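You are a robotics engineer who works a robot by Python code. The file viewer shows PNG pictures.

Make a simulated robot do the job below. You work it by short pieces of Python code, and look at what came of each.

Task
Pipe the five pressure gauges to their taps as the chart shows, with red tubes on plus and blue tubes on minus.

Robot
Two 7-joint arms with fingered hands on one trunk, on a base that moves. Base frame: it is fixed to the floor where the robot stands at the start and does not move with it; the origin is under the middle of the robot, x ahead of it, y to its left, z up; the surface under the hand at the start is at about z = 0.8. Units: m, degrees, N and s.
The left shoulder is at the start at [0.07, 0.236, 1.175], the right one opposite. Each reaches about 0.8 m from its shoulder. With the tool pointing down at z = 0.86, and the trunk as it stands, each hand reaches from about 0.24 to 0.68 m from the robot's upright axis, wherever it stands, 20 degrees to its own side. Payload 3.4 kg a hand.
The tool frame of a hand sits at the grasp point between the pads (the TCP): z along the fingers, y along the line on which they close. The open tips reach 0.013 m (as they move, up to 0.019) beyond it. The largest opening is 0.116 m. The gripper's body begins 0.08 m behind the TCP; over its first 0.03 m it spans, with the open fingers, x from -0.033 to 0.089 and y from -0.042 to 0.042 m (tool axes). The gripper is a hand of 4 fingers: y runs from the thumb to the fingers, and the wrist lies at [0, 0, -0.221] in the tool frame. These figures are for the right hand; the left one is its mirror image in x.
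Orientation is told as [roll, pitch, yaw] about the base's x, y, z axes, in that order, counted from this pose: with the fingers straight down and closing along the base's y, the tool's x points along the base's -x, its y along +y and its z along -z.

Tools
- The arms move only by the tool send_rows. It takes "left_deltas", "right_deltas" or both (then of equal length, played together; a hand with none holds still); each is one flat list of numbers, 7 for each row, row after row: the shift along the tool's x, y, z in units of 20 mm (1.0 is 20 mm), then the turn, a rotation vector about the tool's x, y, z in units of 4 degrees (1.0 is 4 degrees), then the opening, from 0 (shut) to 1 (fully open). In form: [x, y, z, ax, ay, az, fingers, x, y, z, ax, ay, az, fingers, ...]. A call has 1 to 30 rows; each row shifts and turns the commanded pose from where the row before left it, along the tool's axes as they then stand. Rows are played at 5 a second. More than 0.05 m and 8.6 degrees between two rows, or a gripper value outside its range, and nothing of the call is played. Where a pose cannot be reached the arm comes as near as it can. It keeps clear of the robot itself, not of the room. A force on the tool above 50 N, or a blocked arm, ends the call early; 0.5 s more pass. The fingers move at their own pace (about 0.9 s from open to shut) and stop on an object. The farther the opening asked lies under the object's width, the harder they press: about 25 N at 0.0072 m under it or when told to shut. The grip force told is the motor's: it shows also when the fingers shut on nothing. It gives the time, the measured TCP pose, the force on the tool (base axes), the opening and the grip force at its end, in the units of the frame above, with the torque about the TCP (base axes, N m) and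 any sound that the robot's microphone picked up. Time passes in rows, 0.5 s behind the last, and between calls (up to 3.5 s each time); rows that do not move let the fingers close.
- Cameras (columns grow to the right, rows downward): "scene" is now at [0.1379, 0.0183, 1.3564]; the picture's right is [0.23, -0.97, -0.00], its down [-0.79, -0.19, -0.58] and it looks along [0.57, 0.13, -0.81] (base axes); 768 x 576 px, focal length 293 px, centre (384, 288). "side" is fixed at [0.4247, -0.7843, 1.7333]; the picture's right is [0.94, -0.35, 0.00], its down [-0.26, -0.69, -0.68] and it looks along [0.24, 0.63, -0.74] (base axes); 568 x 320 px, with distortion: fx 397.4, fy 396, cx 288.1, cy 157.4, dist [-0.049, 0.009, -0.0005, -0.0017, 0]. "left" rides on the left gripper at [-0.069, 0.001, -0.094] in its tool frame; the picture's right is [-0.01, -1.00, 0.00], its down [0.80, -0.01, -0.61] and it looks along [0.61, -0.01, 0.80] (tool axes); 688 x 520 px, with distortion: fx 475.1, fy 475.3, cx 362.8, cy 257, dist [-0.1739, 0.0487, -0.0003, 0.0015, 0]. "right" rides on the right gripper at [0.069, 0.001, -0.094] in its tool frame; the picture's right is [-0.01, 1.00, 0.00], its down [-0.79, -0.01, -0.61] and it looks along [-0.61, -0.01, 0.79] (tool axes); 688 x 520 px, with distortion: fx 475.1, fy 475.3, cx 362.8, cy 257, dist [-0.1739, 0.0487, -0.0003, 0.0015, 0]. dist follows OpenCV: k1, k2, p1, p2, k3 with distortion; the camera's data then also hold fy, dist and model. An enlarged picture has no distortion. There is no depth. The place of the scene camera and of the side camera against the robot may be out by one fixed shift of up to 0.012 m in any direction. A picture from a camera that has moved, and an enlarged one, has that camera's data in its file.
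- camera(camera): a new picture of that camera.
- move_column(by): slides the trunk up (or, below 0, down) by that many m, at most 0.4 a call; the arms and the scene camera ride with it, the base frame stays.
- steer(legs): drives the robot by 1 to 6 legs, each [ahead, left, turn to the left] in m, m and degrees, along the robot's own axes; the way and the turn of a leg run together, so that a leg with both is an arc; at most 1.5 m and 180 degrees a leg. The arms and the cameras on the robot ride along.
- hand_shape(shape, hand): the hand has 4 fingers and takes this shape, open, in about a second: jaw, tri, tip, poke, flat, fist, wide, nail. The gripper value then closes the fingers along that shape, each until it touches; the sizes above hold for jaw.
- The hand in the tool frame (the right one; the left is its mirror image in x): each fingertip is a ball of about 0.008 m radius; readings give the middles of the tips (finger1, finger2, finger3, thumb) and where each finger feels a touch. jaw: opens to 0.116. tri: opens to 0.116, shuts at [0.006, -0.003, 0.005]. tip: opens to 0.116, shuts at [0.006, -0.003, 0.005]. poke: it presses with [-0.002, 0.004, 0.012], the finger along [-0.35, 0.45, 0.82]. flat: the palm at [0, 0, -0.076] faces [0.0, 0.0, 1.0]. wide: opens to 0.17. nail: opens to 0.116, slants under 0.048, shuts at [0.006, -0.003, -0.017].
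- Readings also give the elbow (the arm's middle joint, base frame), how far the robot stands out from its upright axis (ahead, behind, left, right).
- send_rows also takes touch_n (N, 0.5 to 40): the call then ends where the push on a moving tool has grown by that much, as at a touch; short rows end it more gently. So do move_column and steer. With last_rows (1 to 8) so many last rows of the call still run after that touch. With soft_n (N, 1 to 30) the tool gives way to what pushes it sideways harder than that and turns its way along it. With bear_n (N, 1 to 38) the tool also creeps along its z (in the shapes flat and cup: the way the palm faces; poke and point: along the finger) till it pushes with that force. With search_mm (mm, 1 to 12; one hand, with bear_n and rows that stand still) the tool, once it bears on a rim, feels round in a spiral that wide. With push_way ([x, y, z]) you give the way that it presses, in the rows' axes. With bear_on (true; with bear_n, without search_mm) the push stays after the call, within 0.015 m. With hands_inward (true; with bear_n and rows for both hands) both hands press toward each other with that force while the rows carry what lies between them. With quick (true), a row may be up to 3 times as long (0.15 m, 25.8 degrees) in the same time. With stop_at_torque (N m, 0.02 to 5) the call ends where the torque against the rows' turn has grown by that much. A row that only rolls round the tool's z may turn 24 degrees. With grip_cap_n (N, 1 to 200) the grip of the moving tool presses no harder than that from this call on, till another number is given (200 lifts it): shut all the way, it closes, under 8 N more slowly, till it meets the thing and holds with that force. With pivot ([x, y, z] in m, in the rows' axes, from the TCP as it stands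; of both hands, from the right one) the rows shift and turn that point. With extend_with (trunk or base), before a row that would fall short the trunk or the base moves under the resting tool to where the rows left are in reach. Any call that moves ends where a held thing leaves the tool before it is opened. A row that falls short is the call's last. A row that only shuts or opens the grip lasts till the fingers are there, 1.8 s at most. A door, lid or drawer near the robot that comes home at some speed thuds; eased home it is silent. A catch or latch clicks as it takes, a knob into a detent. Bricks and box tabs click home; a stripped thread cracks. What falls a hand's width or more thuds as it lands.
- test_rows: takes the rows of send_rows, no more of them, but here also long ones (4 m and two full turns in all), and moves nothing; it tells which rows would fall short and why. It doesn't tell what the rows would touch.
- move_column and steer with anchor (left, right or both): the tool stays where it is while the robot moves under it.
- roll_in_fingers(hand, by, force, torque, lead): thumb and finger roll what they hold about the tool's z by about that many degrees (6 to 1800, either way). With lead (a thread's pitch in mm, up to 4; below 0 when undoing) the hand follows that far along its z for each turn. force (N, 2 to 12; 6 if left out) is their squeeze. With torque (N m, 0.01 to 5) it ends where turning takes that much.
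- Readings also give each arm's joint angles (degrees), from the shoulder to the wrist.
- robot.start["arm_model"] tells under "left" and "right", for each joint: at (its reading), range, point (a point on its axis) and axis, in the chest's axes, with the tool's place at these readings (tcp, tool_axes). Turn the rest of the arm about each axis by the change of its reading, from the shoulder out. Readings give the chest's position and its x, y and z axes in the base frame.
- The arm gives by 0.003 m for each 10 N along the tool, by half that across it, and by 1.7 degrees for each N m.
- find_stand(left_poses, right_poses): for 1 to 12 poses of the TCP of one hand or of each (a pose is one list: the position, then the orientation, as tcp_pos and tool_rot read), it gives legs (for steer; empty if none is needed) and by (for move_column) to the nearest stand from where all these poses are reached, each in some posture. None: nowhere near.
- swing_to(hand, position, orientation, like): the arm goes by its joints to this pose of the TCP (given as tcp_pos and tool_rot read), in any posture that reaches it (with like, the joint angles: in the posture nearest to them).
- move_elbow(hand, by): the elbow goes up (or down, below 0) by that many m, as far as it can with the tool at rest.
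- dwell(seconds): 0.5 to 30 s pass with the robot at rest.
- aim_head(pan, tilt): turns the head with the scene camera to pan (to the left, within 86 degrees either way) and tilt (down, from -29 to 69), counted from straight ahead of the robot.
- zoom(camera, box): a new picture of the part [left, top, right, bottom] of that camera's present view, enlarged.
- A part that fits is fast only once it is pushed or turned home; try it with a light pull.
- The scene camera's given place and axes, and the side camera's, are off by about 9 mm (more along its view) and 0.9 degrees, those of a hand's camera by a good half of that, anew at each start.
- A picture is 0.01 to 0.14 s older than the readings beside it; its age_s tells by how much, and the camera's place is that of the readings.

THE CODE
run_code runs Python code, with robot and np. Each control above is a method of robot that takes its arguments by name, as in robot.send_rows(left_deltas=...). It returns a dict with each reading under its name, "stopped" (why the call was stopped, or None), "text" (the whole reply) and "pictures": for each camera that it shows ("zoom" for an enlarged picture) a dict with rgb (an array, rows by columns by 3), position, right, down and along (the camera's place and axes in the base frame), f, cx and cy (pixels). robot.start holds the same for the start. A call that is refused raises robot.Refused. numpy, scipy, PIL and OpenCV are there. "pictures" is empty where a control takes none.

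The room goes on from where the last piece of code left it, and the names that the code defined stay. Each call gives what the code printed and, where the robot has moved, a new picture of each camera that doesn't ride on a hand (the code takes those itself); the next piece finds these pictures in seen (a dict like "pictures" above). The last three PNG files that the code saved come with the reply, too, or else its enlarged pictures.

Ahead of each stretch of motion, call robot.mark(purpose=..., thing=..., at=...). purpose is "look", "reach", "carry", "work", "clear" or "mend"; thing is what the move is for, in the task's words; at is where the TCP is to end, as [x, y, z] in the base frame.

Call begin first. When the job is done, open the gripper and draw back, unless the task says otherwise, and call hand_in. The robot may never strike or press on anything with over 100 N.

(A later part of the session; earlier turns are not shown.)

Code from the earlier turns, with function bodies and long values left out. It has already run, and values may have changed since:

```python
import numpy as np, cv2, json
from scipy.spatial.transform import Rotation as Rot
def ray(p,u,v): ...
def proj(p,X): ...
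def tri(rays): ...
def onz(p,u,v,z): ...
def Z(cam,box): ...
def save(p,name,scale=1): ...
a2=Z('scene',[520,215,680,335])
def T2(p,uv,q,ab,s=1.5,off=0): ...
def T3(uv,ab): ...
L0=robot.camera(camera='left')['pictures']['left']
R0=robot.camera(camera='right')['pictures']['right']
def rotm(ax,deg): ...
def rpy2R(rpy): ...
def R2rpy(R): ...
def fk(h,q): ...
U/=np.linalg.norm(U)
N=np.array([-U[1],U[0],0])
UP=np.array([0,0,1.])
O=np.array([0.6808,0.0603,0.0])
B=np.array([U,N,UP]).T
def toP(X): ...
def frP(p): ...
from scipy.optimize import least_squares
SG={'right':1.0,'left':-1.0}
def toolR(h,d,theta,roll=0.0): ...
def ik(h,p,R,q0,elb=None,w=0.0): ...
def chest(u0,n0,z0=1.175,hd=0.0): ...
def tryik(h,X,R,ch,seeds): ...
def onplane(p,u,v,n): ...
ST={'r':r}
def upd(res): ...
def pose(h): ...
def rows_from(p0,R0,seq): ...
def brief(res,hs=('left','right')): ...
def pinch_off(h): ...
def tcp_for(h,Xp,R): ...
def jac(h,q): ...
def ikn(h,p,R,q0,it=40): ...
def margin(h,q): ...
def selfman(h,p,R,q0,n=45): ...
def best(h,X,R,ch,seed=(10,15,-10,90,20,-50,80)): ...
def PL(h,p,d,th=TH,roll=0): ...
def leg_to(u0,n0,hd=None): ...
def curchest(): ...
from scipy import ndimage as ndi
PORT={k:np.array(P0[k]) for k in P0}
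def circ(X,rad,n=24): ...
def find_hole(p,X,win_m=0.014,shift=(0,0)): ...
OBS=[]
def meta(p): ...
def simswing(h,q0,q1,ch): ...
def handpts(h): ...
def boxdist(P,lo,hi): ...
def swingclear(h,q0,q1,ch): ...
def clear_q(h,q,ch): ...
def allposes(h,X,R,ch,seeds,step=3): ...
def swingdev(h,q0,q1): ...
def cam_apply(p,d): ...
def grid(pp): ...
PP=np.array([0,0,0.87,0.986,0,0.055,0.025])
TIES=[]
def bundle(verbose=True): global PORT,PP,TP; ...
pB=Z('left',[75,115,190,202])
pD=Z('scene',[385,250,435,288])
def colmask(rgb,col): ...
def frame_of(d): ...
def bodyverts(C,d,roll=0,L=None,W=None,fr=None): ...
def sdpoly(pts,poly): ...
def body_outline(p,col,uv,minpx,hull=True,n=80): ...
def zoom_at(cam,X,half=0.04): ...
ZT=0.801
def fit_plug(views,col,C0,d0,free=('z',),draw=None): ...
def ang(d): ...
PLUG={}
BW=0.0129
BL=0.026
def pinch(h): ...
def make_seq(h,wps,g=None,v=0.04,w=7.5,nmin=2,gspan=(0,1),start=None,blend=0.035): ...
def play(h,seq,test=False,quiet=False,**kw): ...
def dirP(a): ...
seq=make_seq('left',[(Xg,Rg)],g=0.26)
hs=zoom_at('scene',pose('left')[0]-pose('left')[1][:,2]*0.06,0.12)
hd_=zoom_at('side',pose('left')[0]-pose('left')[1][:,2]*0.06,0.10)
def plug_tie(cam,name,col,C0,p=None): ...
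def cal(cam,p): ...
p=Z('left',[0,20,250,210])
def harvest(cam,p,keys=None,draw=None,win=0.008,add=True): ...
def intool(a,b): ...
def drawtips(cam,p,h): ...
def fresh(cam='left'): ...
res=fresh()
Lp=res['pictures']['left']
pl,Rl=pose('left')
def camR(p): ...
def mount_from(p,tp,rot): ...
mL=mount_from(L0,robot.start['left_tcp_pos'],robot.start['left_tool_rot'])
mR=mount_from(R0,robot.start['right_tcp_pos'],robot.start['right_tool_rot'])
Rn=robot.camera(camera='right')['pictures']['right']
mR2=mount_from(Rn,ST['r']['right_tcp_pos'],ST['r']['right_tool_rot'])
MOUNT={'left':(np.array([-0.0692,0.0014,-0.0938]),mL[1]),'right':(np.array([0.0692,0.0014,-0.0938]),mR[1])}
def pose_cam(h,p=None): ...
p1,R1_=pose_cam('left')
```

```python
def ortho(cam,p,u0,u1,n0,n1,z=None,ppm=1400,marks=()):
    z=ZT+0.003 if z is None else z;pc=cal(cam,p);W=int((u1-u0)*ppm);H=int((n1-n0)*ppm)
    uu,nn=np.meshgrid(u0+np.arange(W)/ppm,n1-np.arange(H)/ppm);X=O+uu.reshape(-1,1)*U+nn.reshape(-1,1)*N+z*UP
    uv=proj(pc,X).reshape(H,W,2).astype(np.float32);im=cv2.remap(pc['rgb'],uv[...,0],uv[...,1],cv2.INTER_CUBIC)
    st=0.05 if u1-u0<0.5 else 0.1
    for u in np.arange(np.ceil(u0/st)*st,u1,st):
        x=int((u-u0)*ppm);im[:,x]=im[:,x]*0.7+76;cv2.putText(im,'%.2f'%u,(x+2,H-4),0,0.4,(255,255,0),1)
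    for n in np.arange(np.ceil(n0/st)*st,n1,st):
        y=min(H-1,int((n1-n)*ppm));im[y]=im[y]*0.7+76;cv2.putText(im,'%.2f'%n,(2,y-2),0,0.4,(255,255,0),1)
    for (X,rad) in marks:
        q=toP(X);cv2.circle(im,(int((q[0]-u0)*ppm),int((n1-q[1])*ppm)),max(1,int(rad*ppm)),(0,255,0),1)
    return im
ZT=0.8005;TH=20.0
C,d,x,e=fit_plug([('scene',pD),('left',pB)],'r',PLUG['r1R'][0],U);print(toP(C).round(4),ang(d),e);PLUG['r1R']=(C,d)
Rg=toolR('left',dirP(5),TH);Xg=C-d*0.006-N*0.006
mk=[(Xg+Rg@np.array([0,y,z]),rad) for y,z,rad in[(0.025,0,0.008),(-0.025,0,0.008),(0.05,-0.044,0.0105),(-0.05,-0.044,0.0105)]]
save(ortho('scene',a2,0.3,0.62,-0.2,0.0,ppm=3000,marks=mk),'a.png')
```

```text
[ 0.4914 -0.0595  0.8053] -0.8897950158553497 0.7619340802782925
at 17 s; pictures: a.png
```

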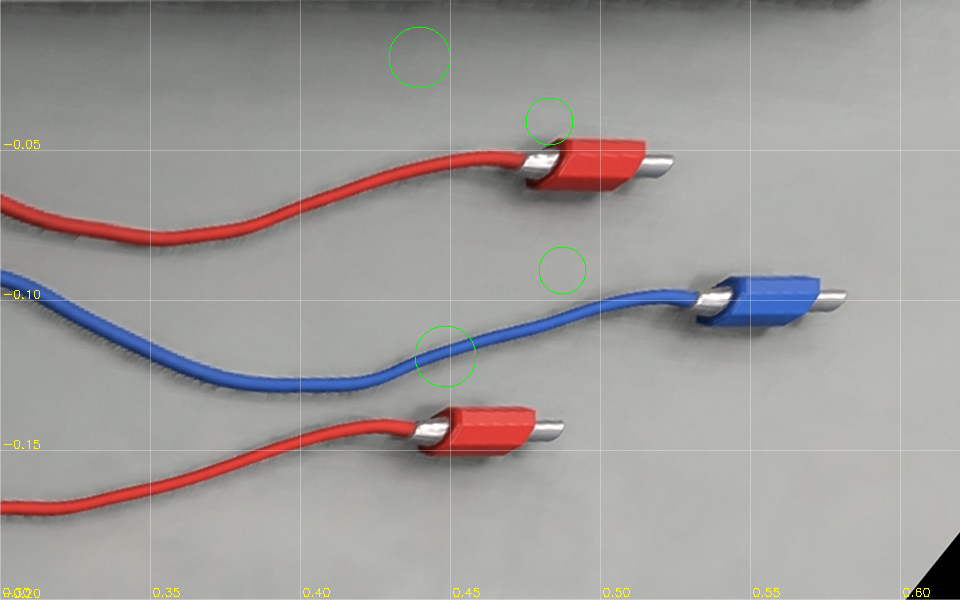

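```python
def pinch_off(h): return np.array([-0.019*SG[h],0,0.005])
Xpre=Xg.copy();Xpre[2]=ZT+0.008+0.018
seq=make_seq('left',[(Xpre,Rg)],g=0.31,v=0.025);print(play('left',seq,test=True).split('\n')[0])
robot.mark(purpose='reach',thing='red tube nearest the panel',at=seq[-1][0].tolist())
r=play('left',seq);print(r['left_fingertips'])
Lp=robot.camera(camera='left')['pictures']['left'];save(drawtips('left',Lp,'left'),'a.png')
p1,R1_=pose_cam('left',Lp);print('cam pose vs reading',((p1-pose('left')[0])@B*1000).round(1))
tz=Z('left',[200,100,500,370]);save(tz,'b.png')
save(zoom_at('side',pose('left')[0]-pose('left')[1][:,2]*0.04,0.08),'c.png',1.5)
```

```text
every row is in reach
t 18.2 stopped: None
left P [ 0.4876 -0.0661  0.8454] rot [0.5, -70.1, -63.9] F [0.2 0.3 0.3] w 0.0352 gf 0.2 q [41.3, 14.5, -24.6, 45.1, 98.3, -75.5, -4.0] elb [ 0.25 -0.38  0.99]
  > left joints allow a turn about the tool's z of: [160.0, -180.0]
   err mm [ 0.4 -0.9 -0.7] deg [ 0.18 -0.09  0.14] pinch [ 0.4858 -0.0662  0.8258] rows 4
[[-0.019, 0.0257, 0.005], [0.0189, 0.0262, 0.0046], [0.0194, -0.0258, 0.0044], [-0.0195, -0.0259, 0.0053]]
cam pose vs reading [-0.8  0.2 -0.5]
at 18 s; pictures: scene, side, a.png, b.png, c.png
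```

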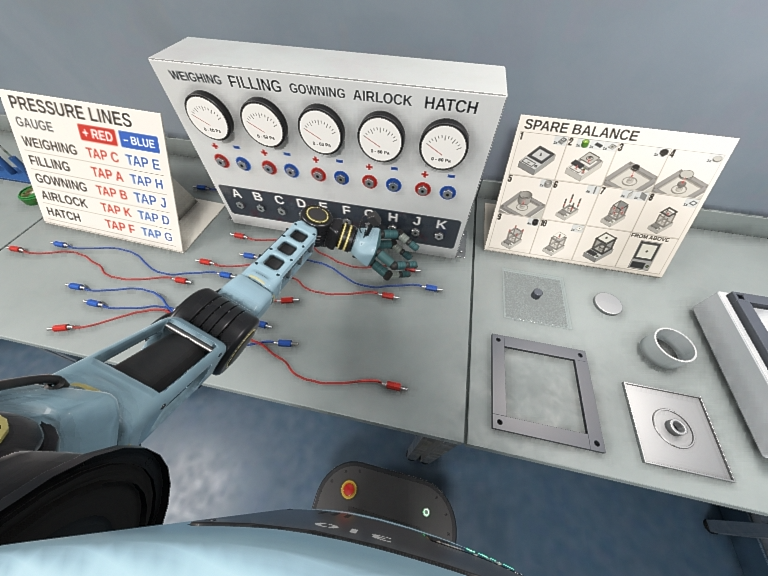

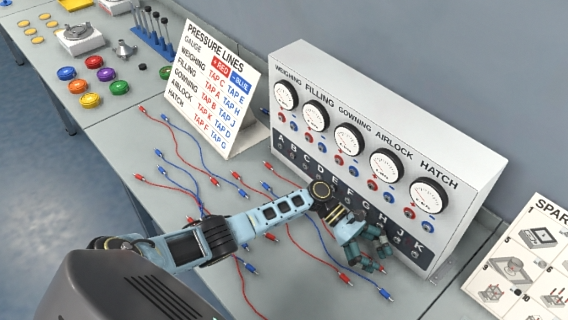

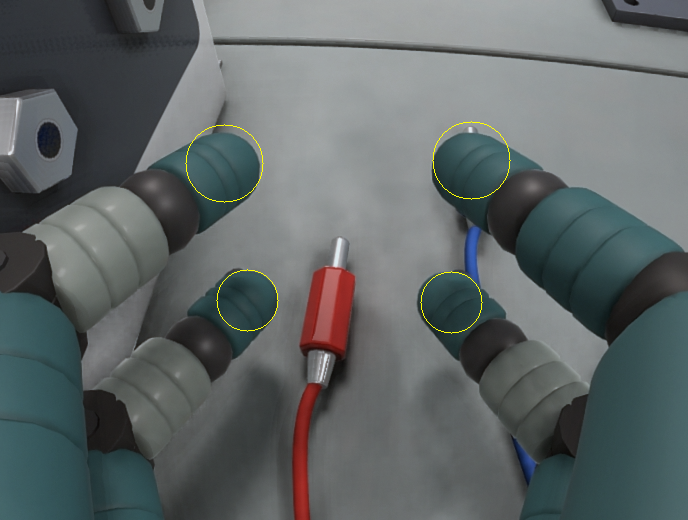

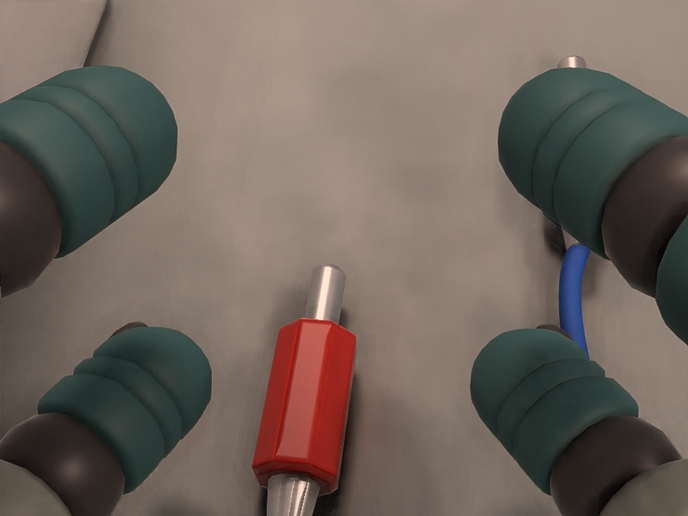

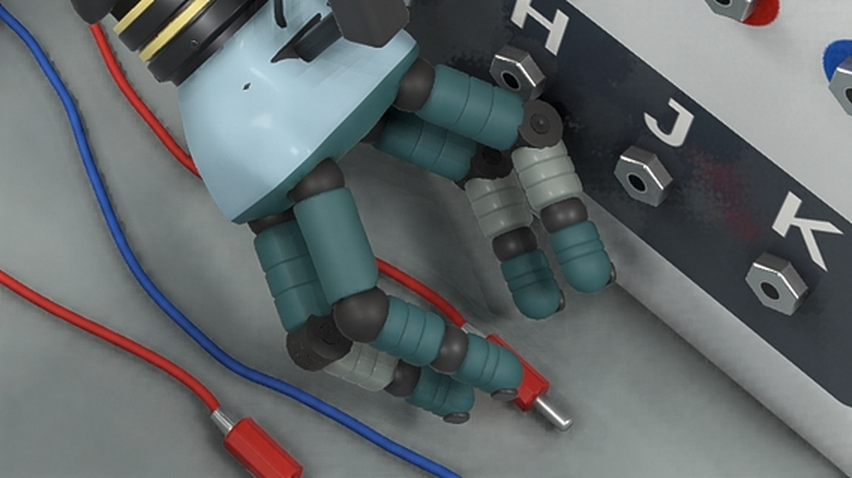

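```python
def tip_obs(h,p,tips):
    """silhouette points of the four finger tips, as unit rays in the camera frame"""
    pc=toolcam(h,p);g=pc['rgb'].astype(float);teal=ndi.gaussian_filter((g[...,1]-g[...,0])/(g.sum(2)+1)*3,0.7);out=[]
    for t in tips:
        t=np.array(t);c=proj(pc,t);rad=0.008*pc['f']/((t-pc['position'])@pc['along']);side=1 if c[0]<p['rgb'].shape[1]/2 else -1
        for a in np.radians(np.arange(-75,25,8)):
            dv=np.array([side*np.cos(a),np.sin(a)]);rr=np.arange(rad*0.6,rad*1.5,0.25);v=ndi.map_coordinates(teal,[c[1]+rr*dv[1],c[0]+rr*dv[0]],order=1)
            th=(v[:8].mean()+v[-8:].mean())/2
            if v[:8].mean()-v[-8:].mean()<0.15: continue
            i=np.nonzero(v<th)[0][0];q=dict(p);q['right'],q['down'],q['along']=np.eye(3);out.append((t,ray(q,*(c+rr[i]*dv))[1]))
    return out
TC={}
def toolcam(h,p):
    q=dict(p);q['position']=MOUNT[h][0];q['right'],q['down'],q['along']=MOUNT[h][1].T
    q=cal(h,q)
    if h in TC: q['position']=TC[h]
    return q
def fit_tc(h,obs):
    q=toolcam(h,{'right':0});R=np.array([q['right'],q['down'],q['along']]).T
    f=lambda x:np.array([(np.linalg.norm(np.cross(t-x[:3],R@d))-x[3])*1000 for t,d in obs])
    s=least_squares(f,np.r_[q['position'],0.008],loss='soft_l1',f_scale=0.3,x_scale=1e-3);print('cam',q['position'].round(4),'->',s.x.round(4),'rms',np.sqrt(np.mean(s.fun**2)).round(2),len(obs));return s.x[:3]
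tp=np.array(ST['r']['left_fingertips']);tp[:,0]=np.sign(tp[:,0])*0.019;tp[:,1]=np.sign(tp[:,1])*np.abs(tp[:,1]).mean();tp[:,2]=0.005
TOBS={'left':tip_obs('left',tz,tp)}
x=fit_tc('left',TOBS['left'])
def worldcam(h,p):
    q=toolcam(h,p);pl,Rl=pose(h);q['position']=pl+Rl@q['position']
    for k in ('right','down','along'): q[k]=Rl@q[k]
    return q
```

```text
cam [-0.0628 -0.0039 -0.0837] -> [-0.0642 -0.0041 -0.0862  0.0075] rms 0.16 52
at 18 s; pictures: none, as the robot has not moved
```

```python
def fit_body(V,C0,d0,lock_pitch=True,zfix=None,hull=True):
    y0=np.degrees(np.arctan2(d0[1],d0[0]));p0=np.degrees(np.arcsin(d0[2]))
    def un(x):
        return x[:3],np.array([np.cos(np.radians(x[3]))*np.cos(np.radians(x[5])),np.sin(np.radians(x[3]))*np.cos(np.radians(x[5])),np.sin(np.radians(x[5]))])
    def f(x):
        C,d=un(x);vv=bodyverts(C,d,x[4]);out=[sdpoly(o,proj(pc,vv))/s*1000 for pc,o,s in V]
        out.append([(x[2]-(zfix or C0[2]))*(1e4 if zfix else 10),x[4]*0.02,(x[5]-p0)*(10 if lock_pitch else 0.02)]);return np.concatenate(out)
    s=least_squares(f,np.r_[C0,y0,0,p0],x_scale=[1e-3]*3+[3,10,3],loss='soft_l1',f_scale=0.15)
    C,d=un(s.x);return C,d,s.x[4],float(np.sqrt(np.mean(s.fun[:-3]**2)))
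def overlay(pc,C,d,roll=0,o=None):
    im=pc['rgb'].copy();h=cv2.convexHull(proj(pc,bodyverts(C,d,roll)).astype(np.float32));cv2.polylines(im,[np.round(h*8).astype(np.int32)],True,(0,255,0),1,shift=3)
    if o is not None:
        for q in o: cv2.circle(im,tuple(np.round(q).astype(int)),1,(255,255,0),-1)
    _,s,t=frame_of(d);a=np.linspace(0,2*np.pi,16);ring=np.outer(np.cos(a),s)+np.outer(np.sin(a),t)
    pin=np.vstack([C+d*BL/2+ring*PR,C+d*(BL/2+PLEN-0.0008)+ring*PR,C+d*(BL/2+PLEN)+ring*(PR-0.0008)]);h=cv2.convexHull(proj(pc,pin).astype(np.float32));cv2.polylines(im,[np.round(h*8).astype(np.int32)],True,(0,255,255),1,shift=3)
    return im
PR,PLEN=0.003,0.0135
def look_plug(h,col,C0,d0,draw='a.png',zfix=None):
    p=zoom_at(h,C0,0.032);pc=worldcam(h,p);s=pc['f']/((C0-pc['position'])@pc['along']);o=body_outline(pc,col,proj(pc,C0),0.008*s)
    C,d,ro,e=fit_body([(pc,o,s)],onz(pc,*o.mean(0),C0[2]),d0,zfix=zfix)
    if draw: save(overlay(pc,C,d,ro,o),draw)
    print('plug',toP(C).round(4),'ang',round(ang(d),1),'roll',round(ro,1),'rms',round(e,2));return C,d
C,d=look_plug('left','r',*PLUG['r1R'])
C2,d2=look_plug('left','r',*PLUG['r1R'],zfix=ZT+BW/2,draw='b.png')
```

```text
plug [ 0.4874 -0.0596  0.8046] ang 0.7 roll 48.8 rms 2.85
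plug [ 0.487  -0.0589  0.8068] ang 2.5 roll 54.2 rms 3.08
at 18 s; pictures: a.png, b.png
```

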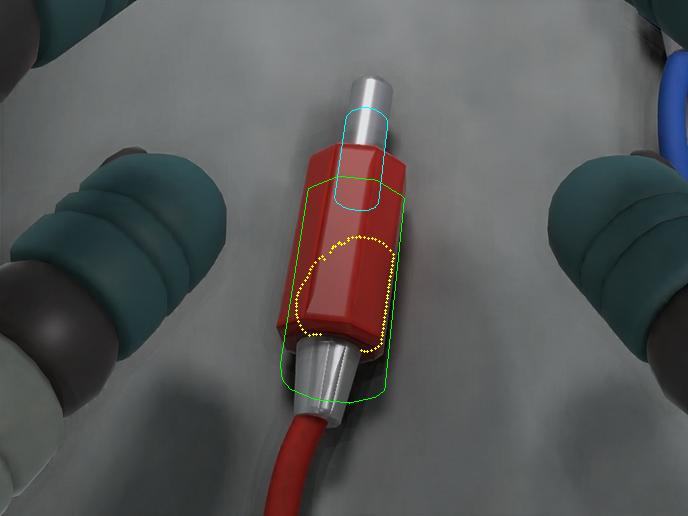

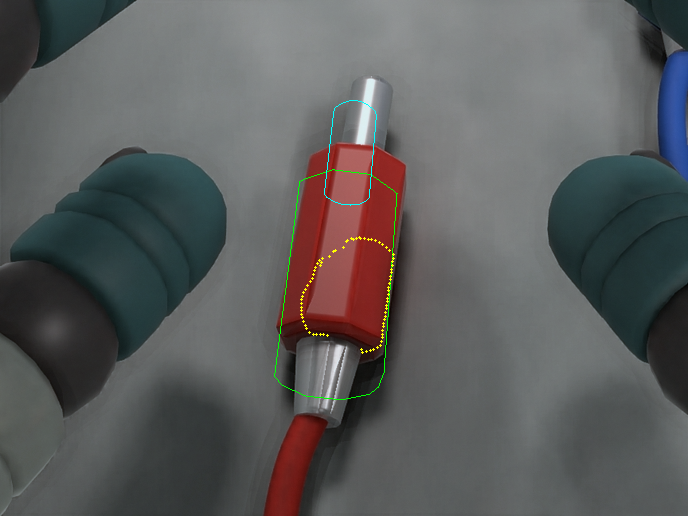

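```python
def colmask(rgb,col):
    g=np.asarray(rgb).astype(float)+2;r_,g_,b_=g[...,0],g[...,1],g[...,2];S=(r_+g_+b_)/3
    if col=='r': return (r_-np.maximum(g_,b_))/S-0.3
    return np.minimum((b_-r_)/S-0.3,(b_-g_)/S-0.17)
C,d=look_plug('left','r',*PLUG['r1R'])
C2,d2=look_plug('left','r',*PLUG['r1R'],zfix=ZT+BW/2,draw='b.png')
```

```text
plug [ 0.4933 -0.0587  0.8037] ang -1.3 roll -3.6 rms 0.12
plug [ 0.4914 -0.0591  0.8069] ang -1.2 roll 1.6 rms 0.27
at 18 s; pictures: a.png, b.png
```

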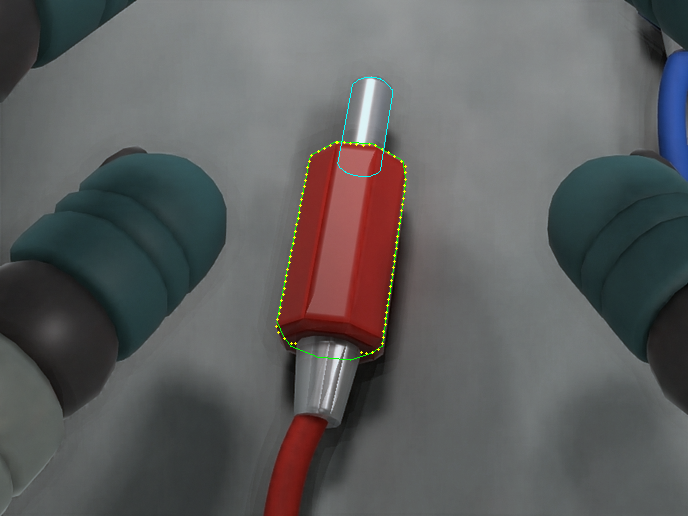

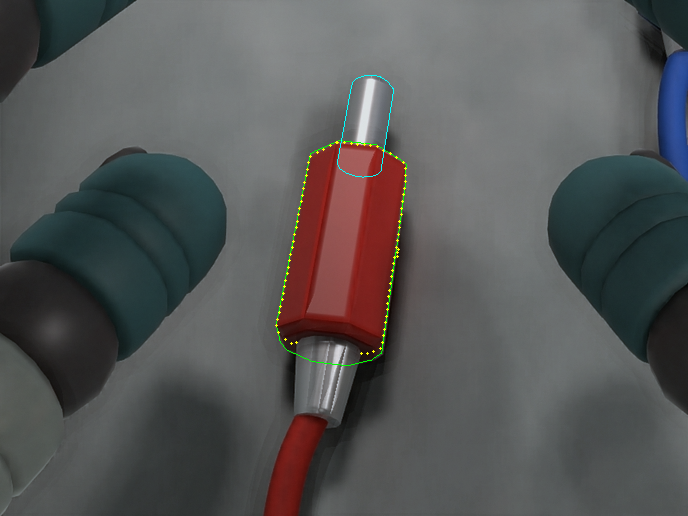

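```python
TC['left']=x
C,d=look_plug('left','r',*PLUG['r1R'],draw=None);PLUG['r1R']=(C,d)
Xt=C-d*0.006-N*0.0045;Xt[2]=0.8085
X0,_=pinch('left')
zs=[0.820,0.8155,0.813,0.812,0.811,0.810,0.809,0.808,0.807,0.806,0.805]
seq=[(tcp_for('left',np.r_[(X0+(Xt-X0)*min(1,(i+1)/2))[:2],z],Rg),Rg,0.31) for i,z in enumerate(zs)]
robot.mark(purpose='reach',thing='red tube nearest the panel',at=tcp_for('left',Xt,Rg).tolist())
r=play('left',seq,touch_n=3);print(r['left_fingertips'])
C,d=look_plug('left','r',*PLUG['r1R'])
save(zoom_at('side',pose('left')[0]-pose('left')[1][:,2]*0.03,0.07),'c.png',1.5)
```

```text
plug [ 0.4914 -0.0591  0.806 ] ang -1.3 roll -3.8 rms 0.14
t 21.2 stopped: stopped in row 11 (left hand): the force on the tool changed by as much as was asked; the commanded pose now lies on the row's line, as far along as the tool got
left P [ 0.4873 -0.064   0.8269] rot [-1.0, -70.0, -62.9] F [-0.1  0.3  0.3] w 0.0353 gf 0.1 q [44.7, 11.8, -24.5, 35.0, 98.3, -76.6, -9.8] elb [ 0.27 -0.37  1.  ]
  > left_touch: [-, [0.0233, 0.0275, 0.0117], -, -]
  > left joints allow a turn about the tool's z of: [160.0, -180.0]
  > stopped in row 11 (left hand): the force on the tool changed by as much as was asked; the commanded pose now lies on the row's line, as far along as the tool got
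   err mm [ 0.1 -0.7  2.3] deg [-0.34 -0.03 -0.27] pinch [ 0.4855 -0.0643  0.8073] rows 11
[[-0.019, 0.0257, 0.005], [0.0189, 0.0262, 0.0046], [0.0194, -0.0258, 0.0044], [-0.0195, -0.0259, 0.0053]]
plug [ 0.4913 -0.0597  0.8055] ang -1.3 roll -4.6 rms 0.16
at 21 s; pictures: scene, side, a.png, c.png
```

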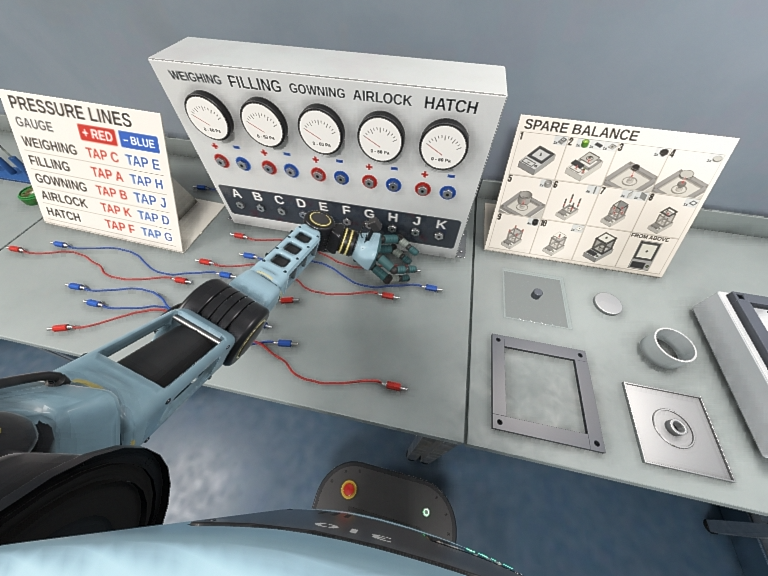

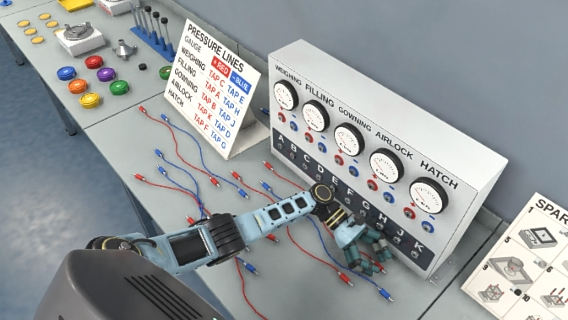

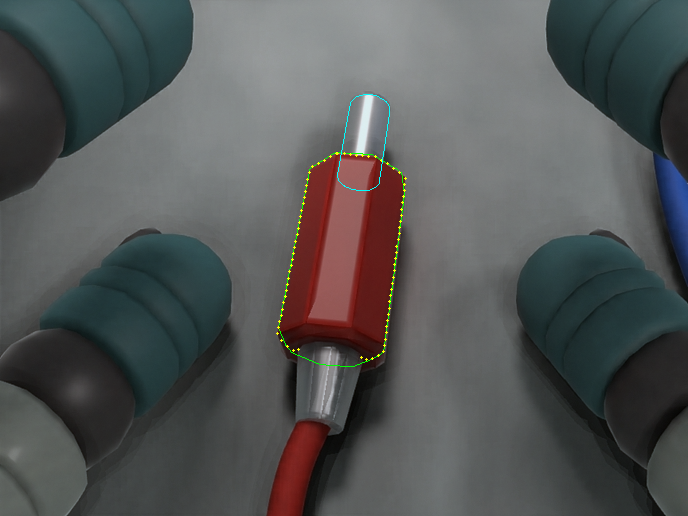

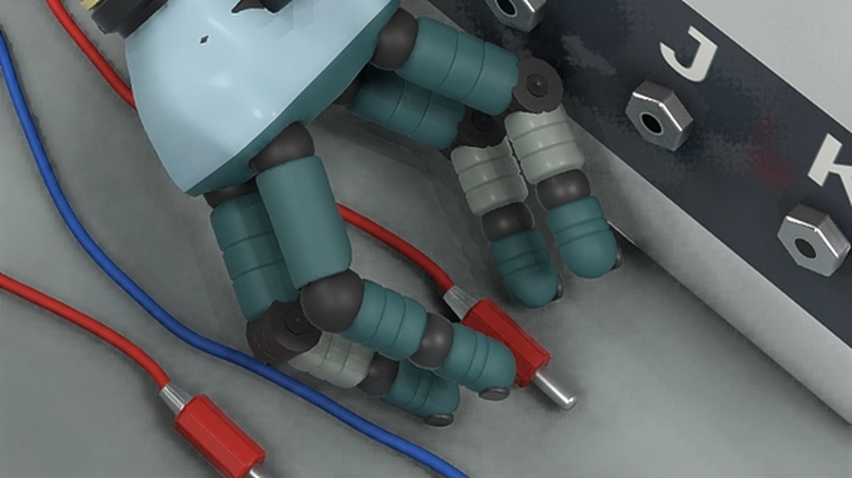

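```python
p,R=pose('left')
robot.mark(purpose='reach',thing='red tube nearest the panel',at=p.tolist())
r=play('left',[(p,R,g) for g in (0.16,0.055)]);print(r['left_fingertips'])
Lp=robot.camera(camera='left')['pictures']['left'];save(drawtips('left',Lp,'left'),'b.png')
save(zoom_at('left',pinch('left')[0]+U*0.008,0.032),'a.png')
save(zoom_at('side',pose('left')[0]-pose('left')[1][:,2]*0.01,0.05),'c.png',1.5)
```

```text
t 28.0 stopped: None
left P [ 0.4878 -0.0654  0.8266] rot [-1.1, -69.9, -62.9] F [-0.5  0.9 -1. ] w 0.0157 gf 25.2 q [44.2, 12.1, -24.5, 35.9, 98.3, -76.5, -9.4] elb [ 0.27 -0.37  1.  ]
  > left_touch: [-, [0.0197, 0.0071, 0.0012], [0.019, -0.0056, 0.0015], -]
  > left joints allow a turn about the tool's z of: [160.0, -180.0]
   err mm [ 0.5 -1.4 -0.3] deg [-0.04  0.1  -0.09] pinch [ 0.486  -0.0657  0.807 ] rows 2
[[-0.019, 0.0029, -0.0018], [0.019, 0.0121, 0.002], [0.019, -0.0114, 0.0019], [-0.0193, -0.0068, 0.0006]]
at 29 s; pictures: scene, side, b.png, a.png, c.png
```

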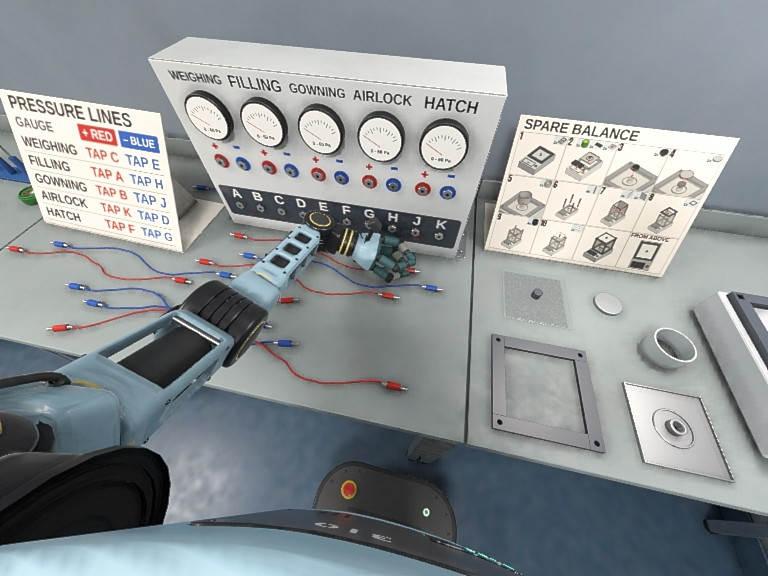

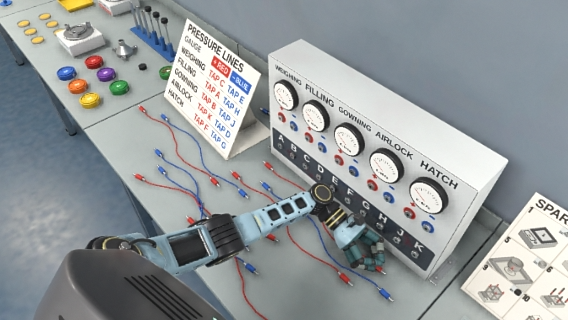

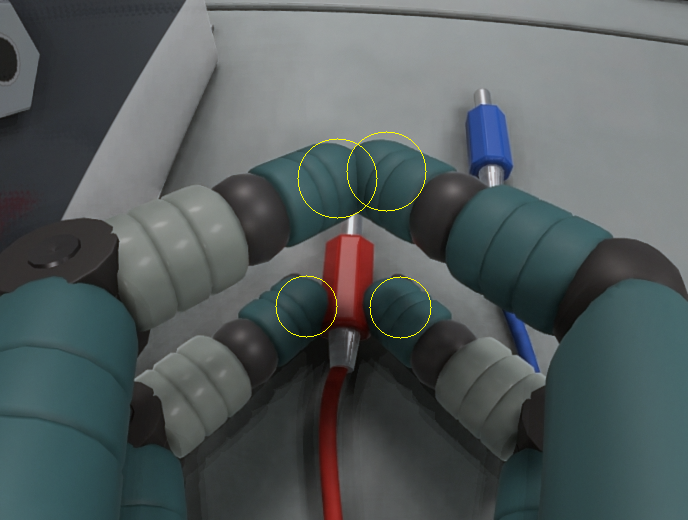

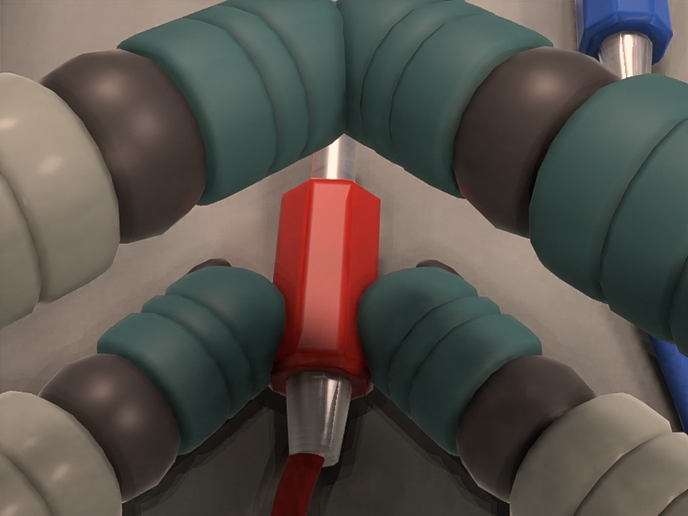

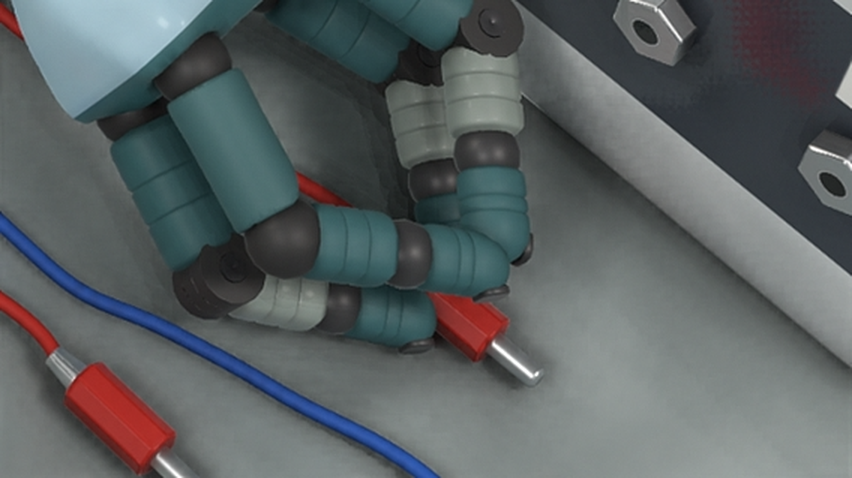

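```python
def free_outline(pc,col,C,d,n=120):
    """outline of the coloured body near its expected place, leaving out where fingers cover it"""
    s=pc['f']/((C-pc['position'])@pc['along']);g=ndi.gaussian_filter(pc['rgb'].astype(float),(0.7,0.7,0))
    m=(colmask(g,col)>0).astype(np.uint8);k=max(3,int(0.0052*s)|1)
    mo=cv2.morphologyEx(m,cv2.MORPH_OPEN,cv2.getStructuringElement(cv2.MORPH_ELLIPSE,(k,k)))
    nl,lab,st,cen=cv2.connectedComponentsWithStats(mo)
    if nl<2: return None
    hm=np.zeros_like(m);cv2.fillConvexPoly(hm,cv2.convexHull(np.round(proj(pc,bodyverts(C,d))).astype(np.int32)),1)
    ov=[(hm[lab==i]).sum() for i in range(1,nl)]
    if max(ov)==0: return None
    i=1+int(np.argmax(ov));kk=max(3,int(0.005*s)|1)
    mm=cv2.dilate((lab==i).astype(np.uint8),cv2.getStructuringElement(cv2.MORPH_ELLIPSE,(kk,kk)))&m
    c=max(cv2.findContours(mm,cv2.RETR_EXTERNAL,cv2.CHAIN_APPROX_NONE)[0],key=len)[:,0].astype(float)
    cs=ndi.gaussian_filter1d(c,2,axis=0,mode='wrap');t=np.roll(cs,-1,0)-np.roll(cs,1,0);nn=np.c_[-t[:,1],t[:,0]];nn/=np.linalg.norm(nn,axis=1,keepdims=True)+1e-9
    if ((c-c.mean(0))*nn).sum()<0: nn=-nn
    q=c+nn*max(3,0.0006*s);px=np.array([ndi.map_coordinates(g[...,j],[q[:,1],q[:,0]],order=1,mode='nearest') for j in range(3)]).T
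    teal=(px[:,1]-px[:,0])/(px.mean(1)+3)>0.2;same=colmask(px,col)>0
    ok=~ndi.binary_dilation(teal|same,iterations=max(1,int(0.0006*s)))
    ok&=sdpoly(c,c)>-(0.0004*s+1)
    c=(c+0.5*nn)[ok]
    if len(c)<10: return None
    return c[np.linspace(0,len(c)-1,min(n,len(c))).astype(int)]
def fit_held(V,C0,d0,sp=0.002,sa=3.0):
    y0=np.degrees(np.arctan2(d0[1],d0[0]));p0=np.degrees(np.arcsin(d0[2]))
    def un(x): return x[:3],np.array([np.cos(np.radians(x[3]))*np.cos(np.radians(x[5])),np.sin(np.radians(x[3]))*np.cos(np.radians(x[5])),np.sin(np.radians(x[5]))])
    def f(x,c):
        C,d=un(x);vv=bodyverts(C,d,x[4]);out=[]
        for pc,o,s,w in V:
            e=sdpoly(o,proj(pc,vv))/s*1000;out.append(np.sign(e)*np.sqrt(np.log1p((e/c)**2))*c/0.15*w*np.sqrt(12/len(o)))
        out.append(np.r_[(x[:3]-C0)/sp,x[4]/10,(x[5]-p0)/sa,(x[3]-y0)/10]);return np.concatenate(out)
    x=np.r_[C0,y0,0,p0]
    for c in (2.0,0.5,0.2): s=least_squares(f,x,args=(c,),x_scale=[1e-3]*3+[3,10,3]);x=s.x
    C,d=un(x);vv=bodyverts(C,d,x[4])
    return C,d,x[4],[round(float(np.median(np.abs(sdpoly(o,proj(pc,vv))))/s_*1000),2) for pc,o,s_,w in V]
HELD={}
def held_world(h):
    p,R=pose(h);return p+R@HELD[h][0],R@HELD[h][1]
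def set_held(h,C,d):
    p,R=pose(h);HELD[h]=((C-p)@R,d@R)
def look_held(h,col,draw='a.png',sa=1.0):
    C0,d0=held_world(h);pc=worldcam(h,zoom_at(h,C0,0.026));s=pc['f']/((C0-pc['position'])@pc['along']);o=free_outline(pc,col,C0,d0)
    C,d,ro,e=fit_held([(pc,o,s,1)],C0,d0,sa=sa);set_held(h,C,d)
    if draw: save(overlay(pc,C,d,ro,o),draw)
    print('held tool',HELD[h][0].round(4),HELD[h][1].round(3),'world',toP(C).round(4),'ang',round(ang(d),1),'pitch',round(np.degrees(np.arcsin(d[2])),1),'roll',round(ro,1),e)
C,d=PLUG['r1R'];set_held('left',C-N*0.006,dirP(3));look_held('left','r')
def hand_for(h,tipX,dW=None):
    """pinch position and tool axes that put the held pin's tip at tipX, pointing along dW, hand level"""
    dW=NP() if dW is None else dW;Ct,dt=HELD[h];y=np.array([0,1.,0]);y=y-dt*(dt@y);y/=np.linalg.norm(y)
    yw=toolR(h,dW,20)[:,1];R=np.array([dW,yw,np.cross(dW,yw)]).T@np.array([dt,y,np.cross(dt,y)])
    p=tipX-R@(Ct+dt*(BL/2+PLEN));return p+R@pinch_off(h),R
def NP(): return rotm(UP,PP[4])@N
X0,R0_=pinch('left');Xe,Re=hand_for('left',PORT['F']-NP()*0.022)
wps=[(X0+UP*0.025-N*0.022,toolR('left',dirP(10),TH)),(frP([0.40,-0.115,0.875]),toolR('left',dirP(50),TH)),(Xe,Re)]
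seq=make_seq('left',wps,v=0.03);print(len(seq),toP(Xe),play('left',seq,test=True).split('\n')[0])
```

```text
held tool [0.0171 0.0002 0.008 ] [-0.34  -0.048  0.939] world [ 0.4894 -0.0652  0.8078] ang 1.9 pitch -0.2 roll 1.7 [0.11]
14 [ 0.32477772 -0.06054326  0.87439124] every row is in reach
at 32 s; pictures: scene, side, a.png
```

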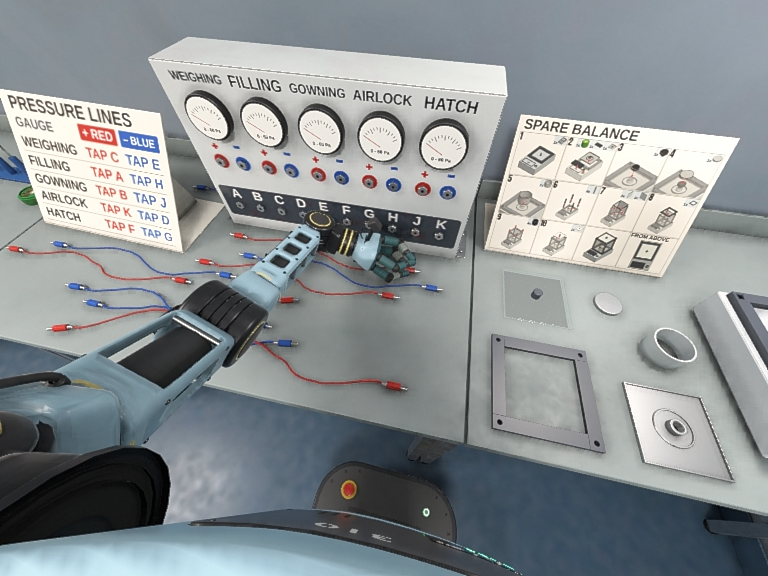

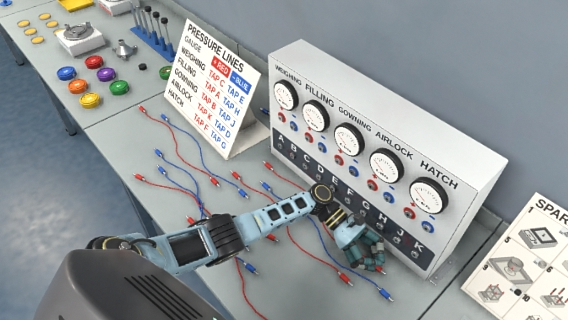

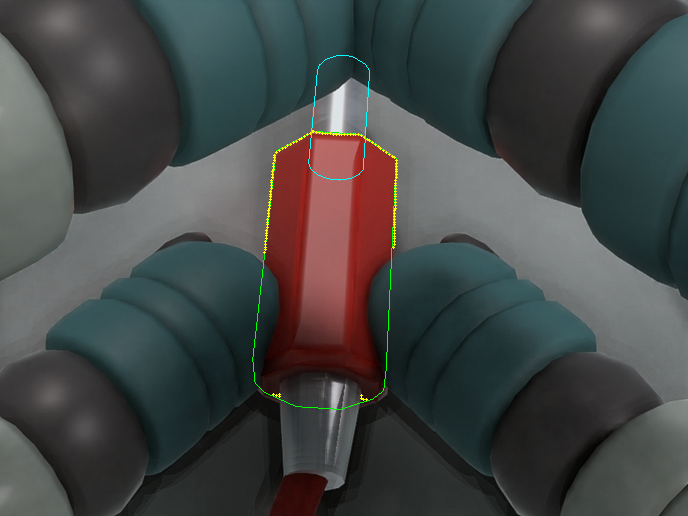

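```python
robot.mark(purpose='carry',thing='red tube to tap F',at=seq[-1][0].tolist())
r=play('left',seq);print(r['left_fingertips'])
Lp=robot.camera(camera='left')['pictures']['left'];save(Lp,'b.png')
look_held('left','r',sa=3)
save(np.hstack([cv2.resize(zoom_at('side',PORT['F']-N*0.03,0.04)['rgb'],(1023,576)),zoom_at('scene',PORT['F']-N*0.03,0.05)['rgb']]),'c.png')
```

```text
t 35.8 stopped: None
left P [ 0.3247 -0.0588  0.8948] rot [0.3, -70.4, 24.7] F [-0.3  0.4  0.8] w 0.0156 gf 25.3 q [-2.8, -11.7, 2.8, 111.1, -8.0, -36.9, 85.9] elb [ 0.36 -0.56  0.9 ]
  > left_touch: [-, [0.0192, 0.0063, 0.0019], [0.0191, -0.006, 0.0029], -]
  > left joints allow a turn about the tool's z of: [360.0, 0.0]
   err mm [-0.   0.   0.8] deg [0.32 0.12 0.45] pinch [ 0.3247 -0.0604  0.8752] rows 14
[[-0.019, 0.0029, -0.0018], [0.0189, 0.0109, 0.0023], [0.019, -0.0114, 0.0019], [-0.0193, -0.0068, 0.0006]]
held tool [0.0169 0.0003 0.0079] [-0.336 -0.019  0.942] world [ 0.3243 -0.057   0.8762] ang 92.5 pitch 0.0 roll -5.4 [0.07]
at 37 s; pictures: scene, side, b.png, a.png, c.png
```

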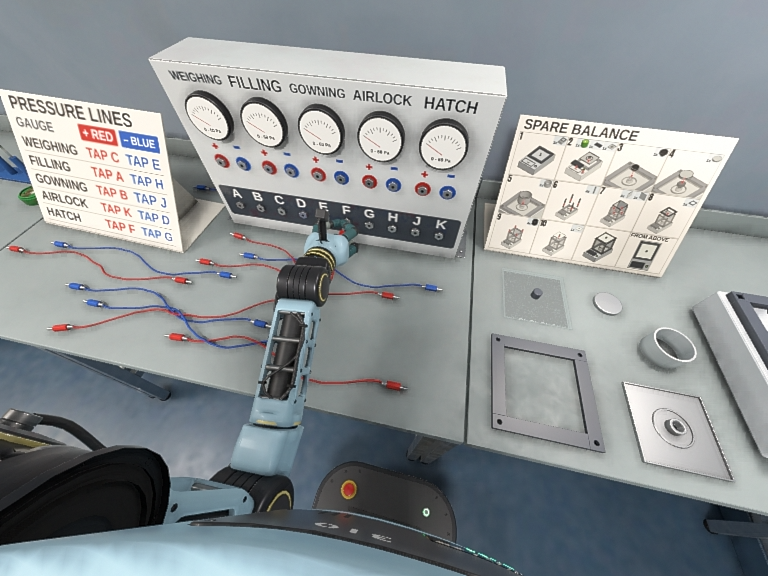

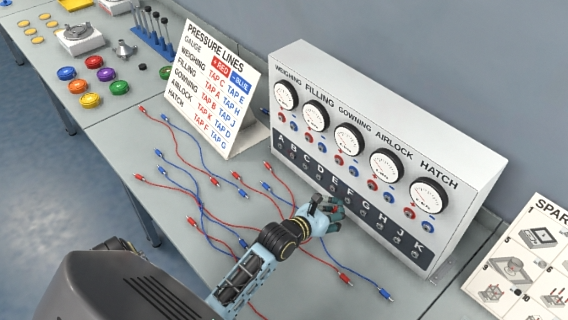

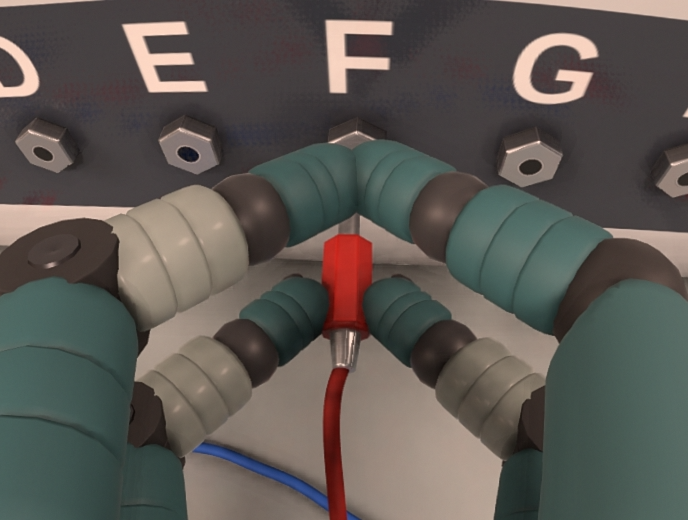

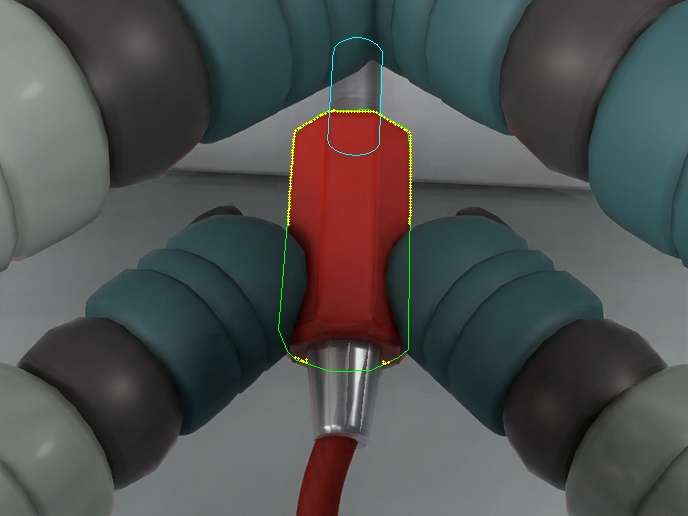

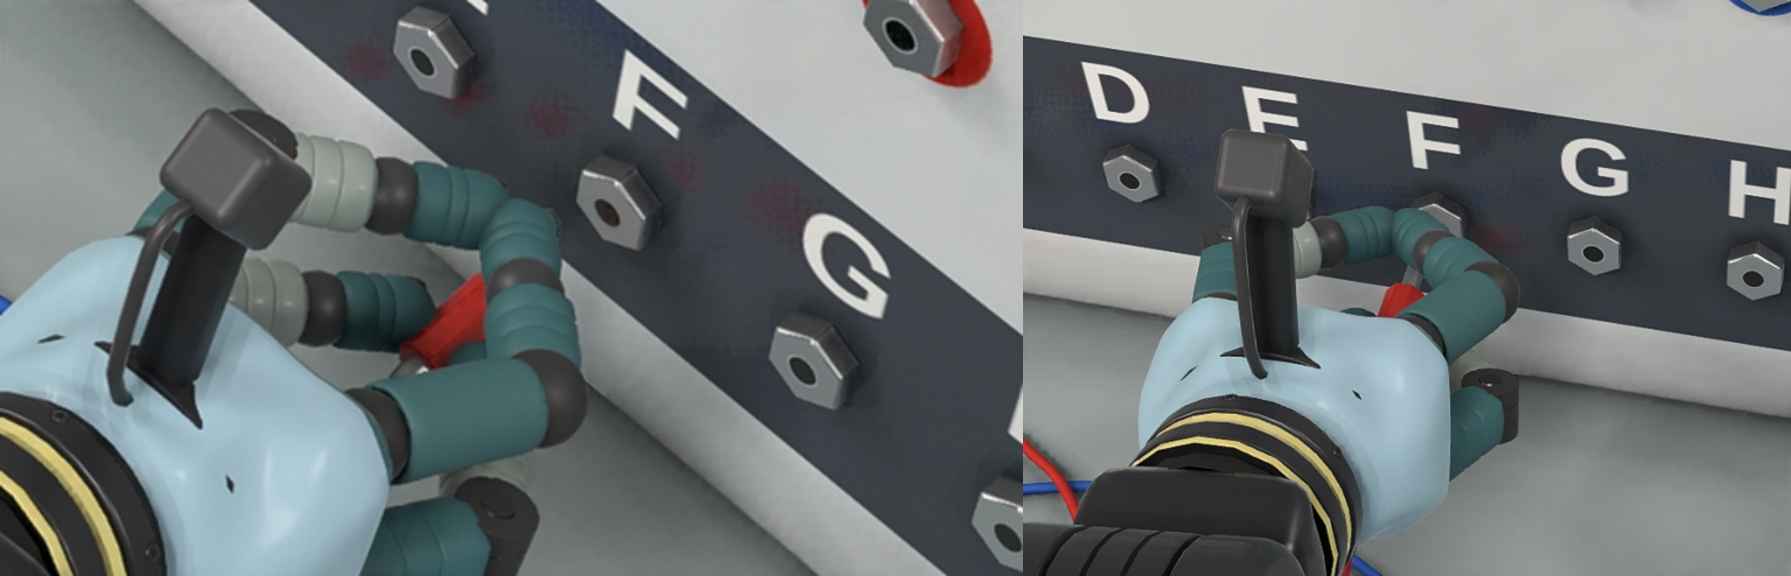

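```python
def see_ports(cam,keys,mk,half=0.03):
    out=[]
    base=mk(robot.camera(camera=cam)['pictures'][cam]);H,W=base['rgb'].shape[:2]
    for k in keys:
        if (PORT[k]-base['position'])@base['along']<0.04: continue
        uv=proj(base,PORT[k]);v_=PORT[k]-base['position']
        if not(12<uv[0]<W-12 and 12<uv[1]<H-12) or v_@base['along']/np.linalg.norm(v_)<0.6: continue
        p=zoom_at(cam,PORT[k],half);pc=mk(p);f=find_hole(pc,PORT[k],0.005)
        if f is None or f[1]<35 or not(0.0063<f[2]<0.0080): continue
        out.append((k,p,f[0]))
    return out
def pnp(obs,mk,sp=0.001,sr=0.0015):
    pcs=[{k:v for k,v in mk(meta(p)).items()} for k,p,uv in obs]
    def f(x):
        out=[]
        for (k,p,uv),pc in zip(obs,pcs):
            q=cam_apply(pc,x);out+=list((proj(q,PORT[k])-uv)/q['f']*((PORT[k]-q['position'])@q['along'])/0.0001)
        return np.r_[out,x[:3]/sr,x[3:]/sp]
    s=least_squares(f,np.zeros(6),x_scale=1e-3,loss='soft_l1',f_scale=2);return s.x,{k:round(float(np.linalg.norm(s.fun[2*i:2*i+2]))*0.1,2) for i,(k,_,_) in enumerate(obs)}
def near_ports(k,rad=0.18): return [j for j in PORT if j not in DONE and np.linalg.norm(PORT[j]-PORT[k])<rad]
DONE=set()
def locate(h,k,add=True):
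    """true tool pose against the panel, from the holes that the hand camera sees"""
    mk=lambda p:worldcam(h,p);obs=see_ports(h,[j for j in near_ports(k) if j!=k],mk,0.02)
    if not obs: print('no holes seen');return np.zeros(6)
    x,e=pnp(obs,mk);print(' hand pnp',np.degrees(x[:3]).round(2),(x[3:]*1000).round(2),e)
    if add:
        for j,p,uv in obs: OBS.append((h,meta(p),j,uv[0],uv[1]))
    return x
def cam_delta(pc,x):
    q=cam_apply(pc,x);Rd=camR(q)@camR(pc).T;return Rd,q['position']-Rd@pc['position']
xh=locate('left','F')
mk=lambda p:cal('scene',p);xs,e=pnp(see_ports('scene',['C','D','G','H','G+','G-','A+'],mk),mk);print('scene',np.degrees(xs[:3]).round(2),(xs[3:]*1000).round(2),e)
mk=lambda p:cal('side',p);xd,e=pnp(see_ports('side',['D','E','F','G','H','G-'],mk),mk);print('side',np.degrees(xd[:3]).round(2),(xd[3:]*1000).round(2),e)
C0,d0=held_world('left')
pcs=[cam_apply(worldcam('left',zoom_at('left',C0,0.026)),xh),cam_apply(cal('side',zoom_at('side',C0,0.026)),xd),cam_apply(cal('scene',zoom_at('scene',C0,0.026)),xs)]
Rd,td=cam_delta(worldcam('left',meta(Lp)),xh);C0=Rd@C0+td;d0=Rd@d0
V=[(pc,free_outline(pc,'r',C0,d0),pc['f']/((C0-pc['position'])@pc['along']),w) for pc,w in zip(pcs,(1,0.5,0.5))]
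def tiperr(C,d,k):
    v=C+d*(BL/2+PLEN)-PORT[k];n_=NP();u_=np.cross(n_,UP);return np.array([v@u_,v@n_,v[2]])*1000,np.degrees([np.arcsin(d@u_),np.arcsin(d[2])])
print('hand only',*[a.round(2) for a in tiperr(C0,d0,'F')])
C,d,ro,e=fit_held(V,C0,d0);print('3 views',*[a.round(2) for a in tiperr(C,d,'F')],ro,e)
save(np.hstack([cv2.resize(overlay(pc,C,d,ro,o),(int(pc['rgb'].shape[1]*520/pc['rgb'].shape[0]),520))[:,100:-100] for pc,o,s,w in V]),'a.png')
```

```text
hand pnp [0.01 0.03 0.07] [ 0.22 -1.    3.96] {'D': 0.05, 'E': 0.06, 'G': 0.04}
scene [ 0.01 -0.02 -0.04] [-0.59 -0.27  0.38] {'C': 0.05, 'D': 0.06, 'G': 0.06, 'H': 0.05, 'G+': 0.02, 'G-': 0.04, 'A+': 0.05}
side [0.02 0.01 0.02] [-0.4   0.07  0.35] {'D': 0.06, 'E': 0.11, 'F': 0.05, 'G': 0.02, 'H': 0.06, 'G-': 0.05}
hand only [ -0.95 -18.82  -1.71] [-2.    0.04]
3 views [ -1.24 -20.29   0.17] [-3.09 -0.54] 1.5306112389816187 [0.06, 0.33, 0.17]
at 42 s; pictures: a.png
```

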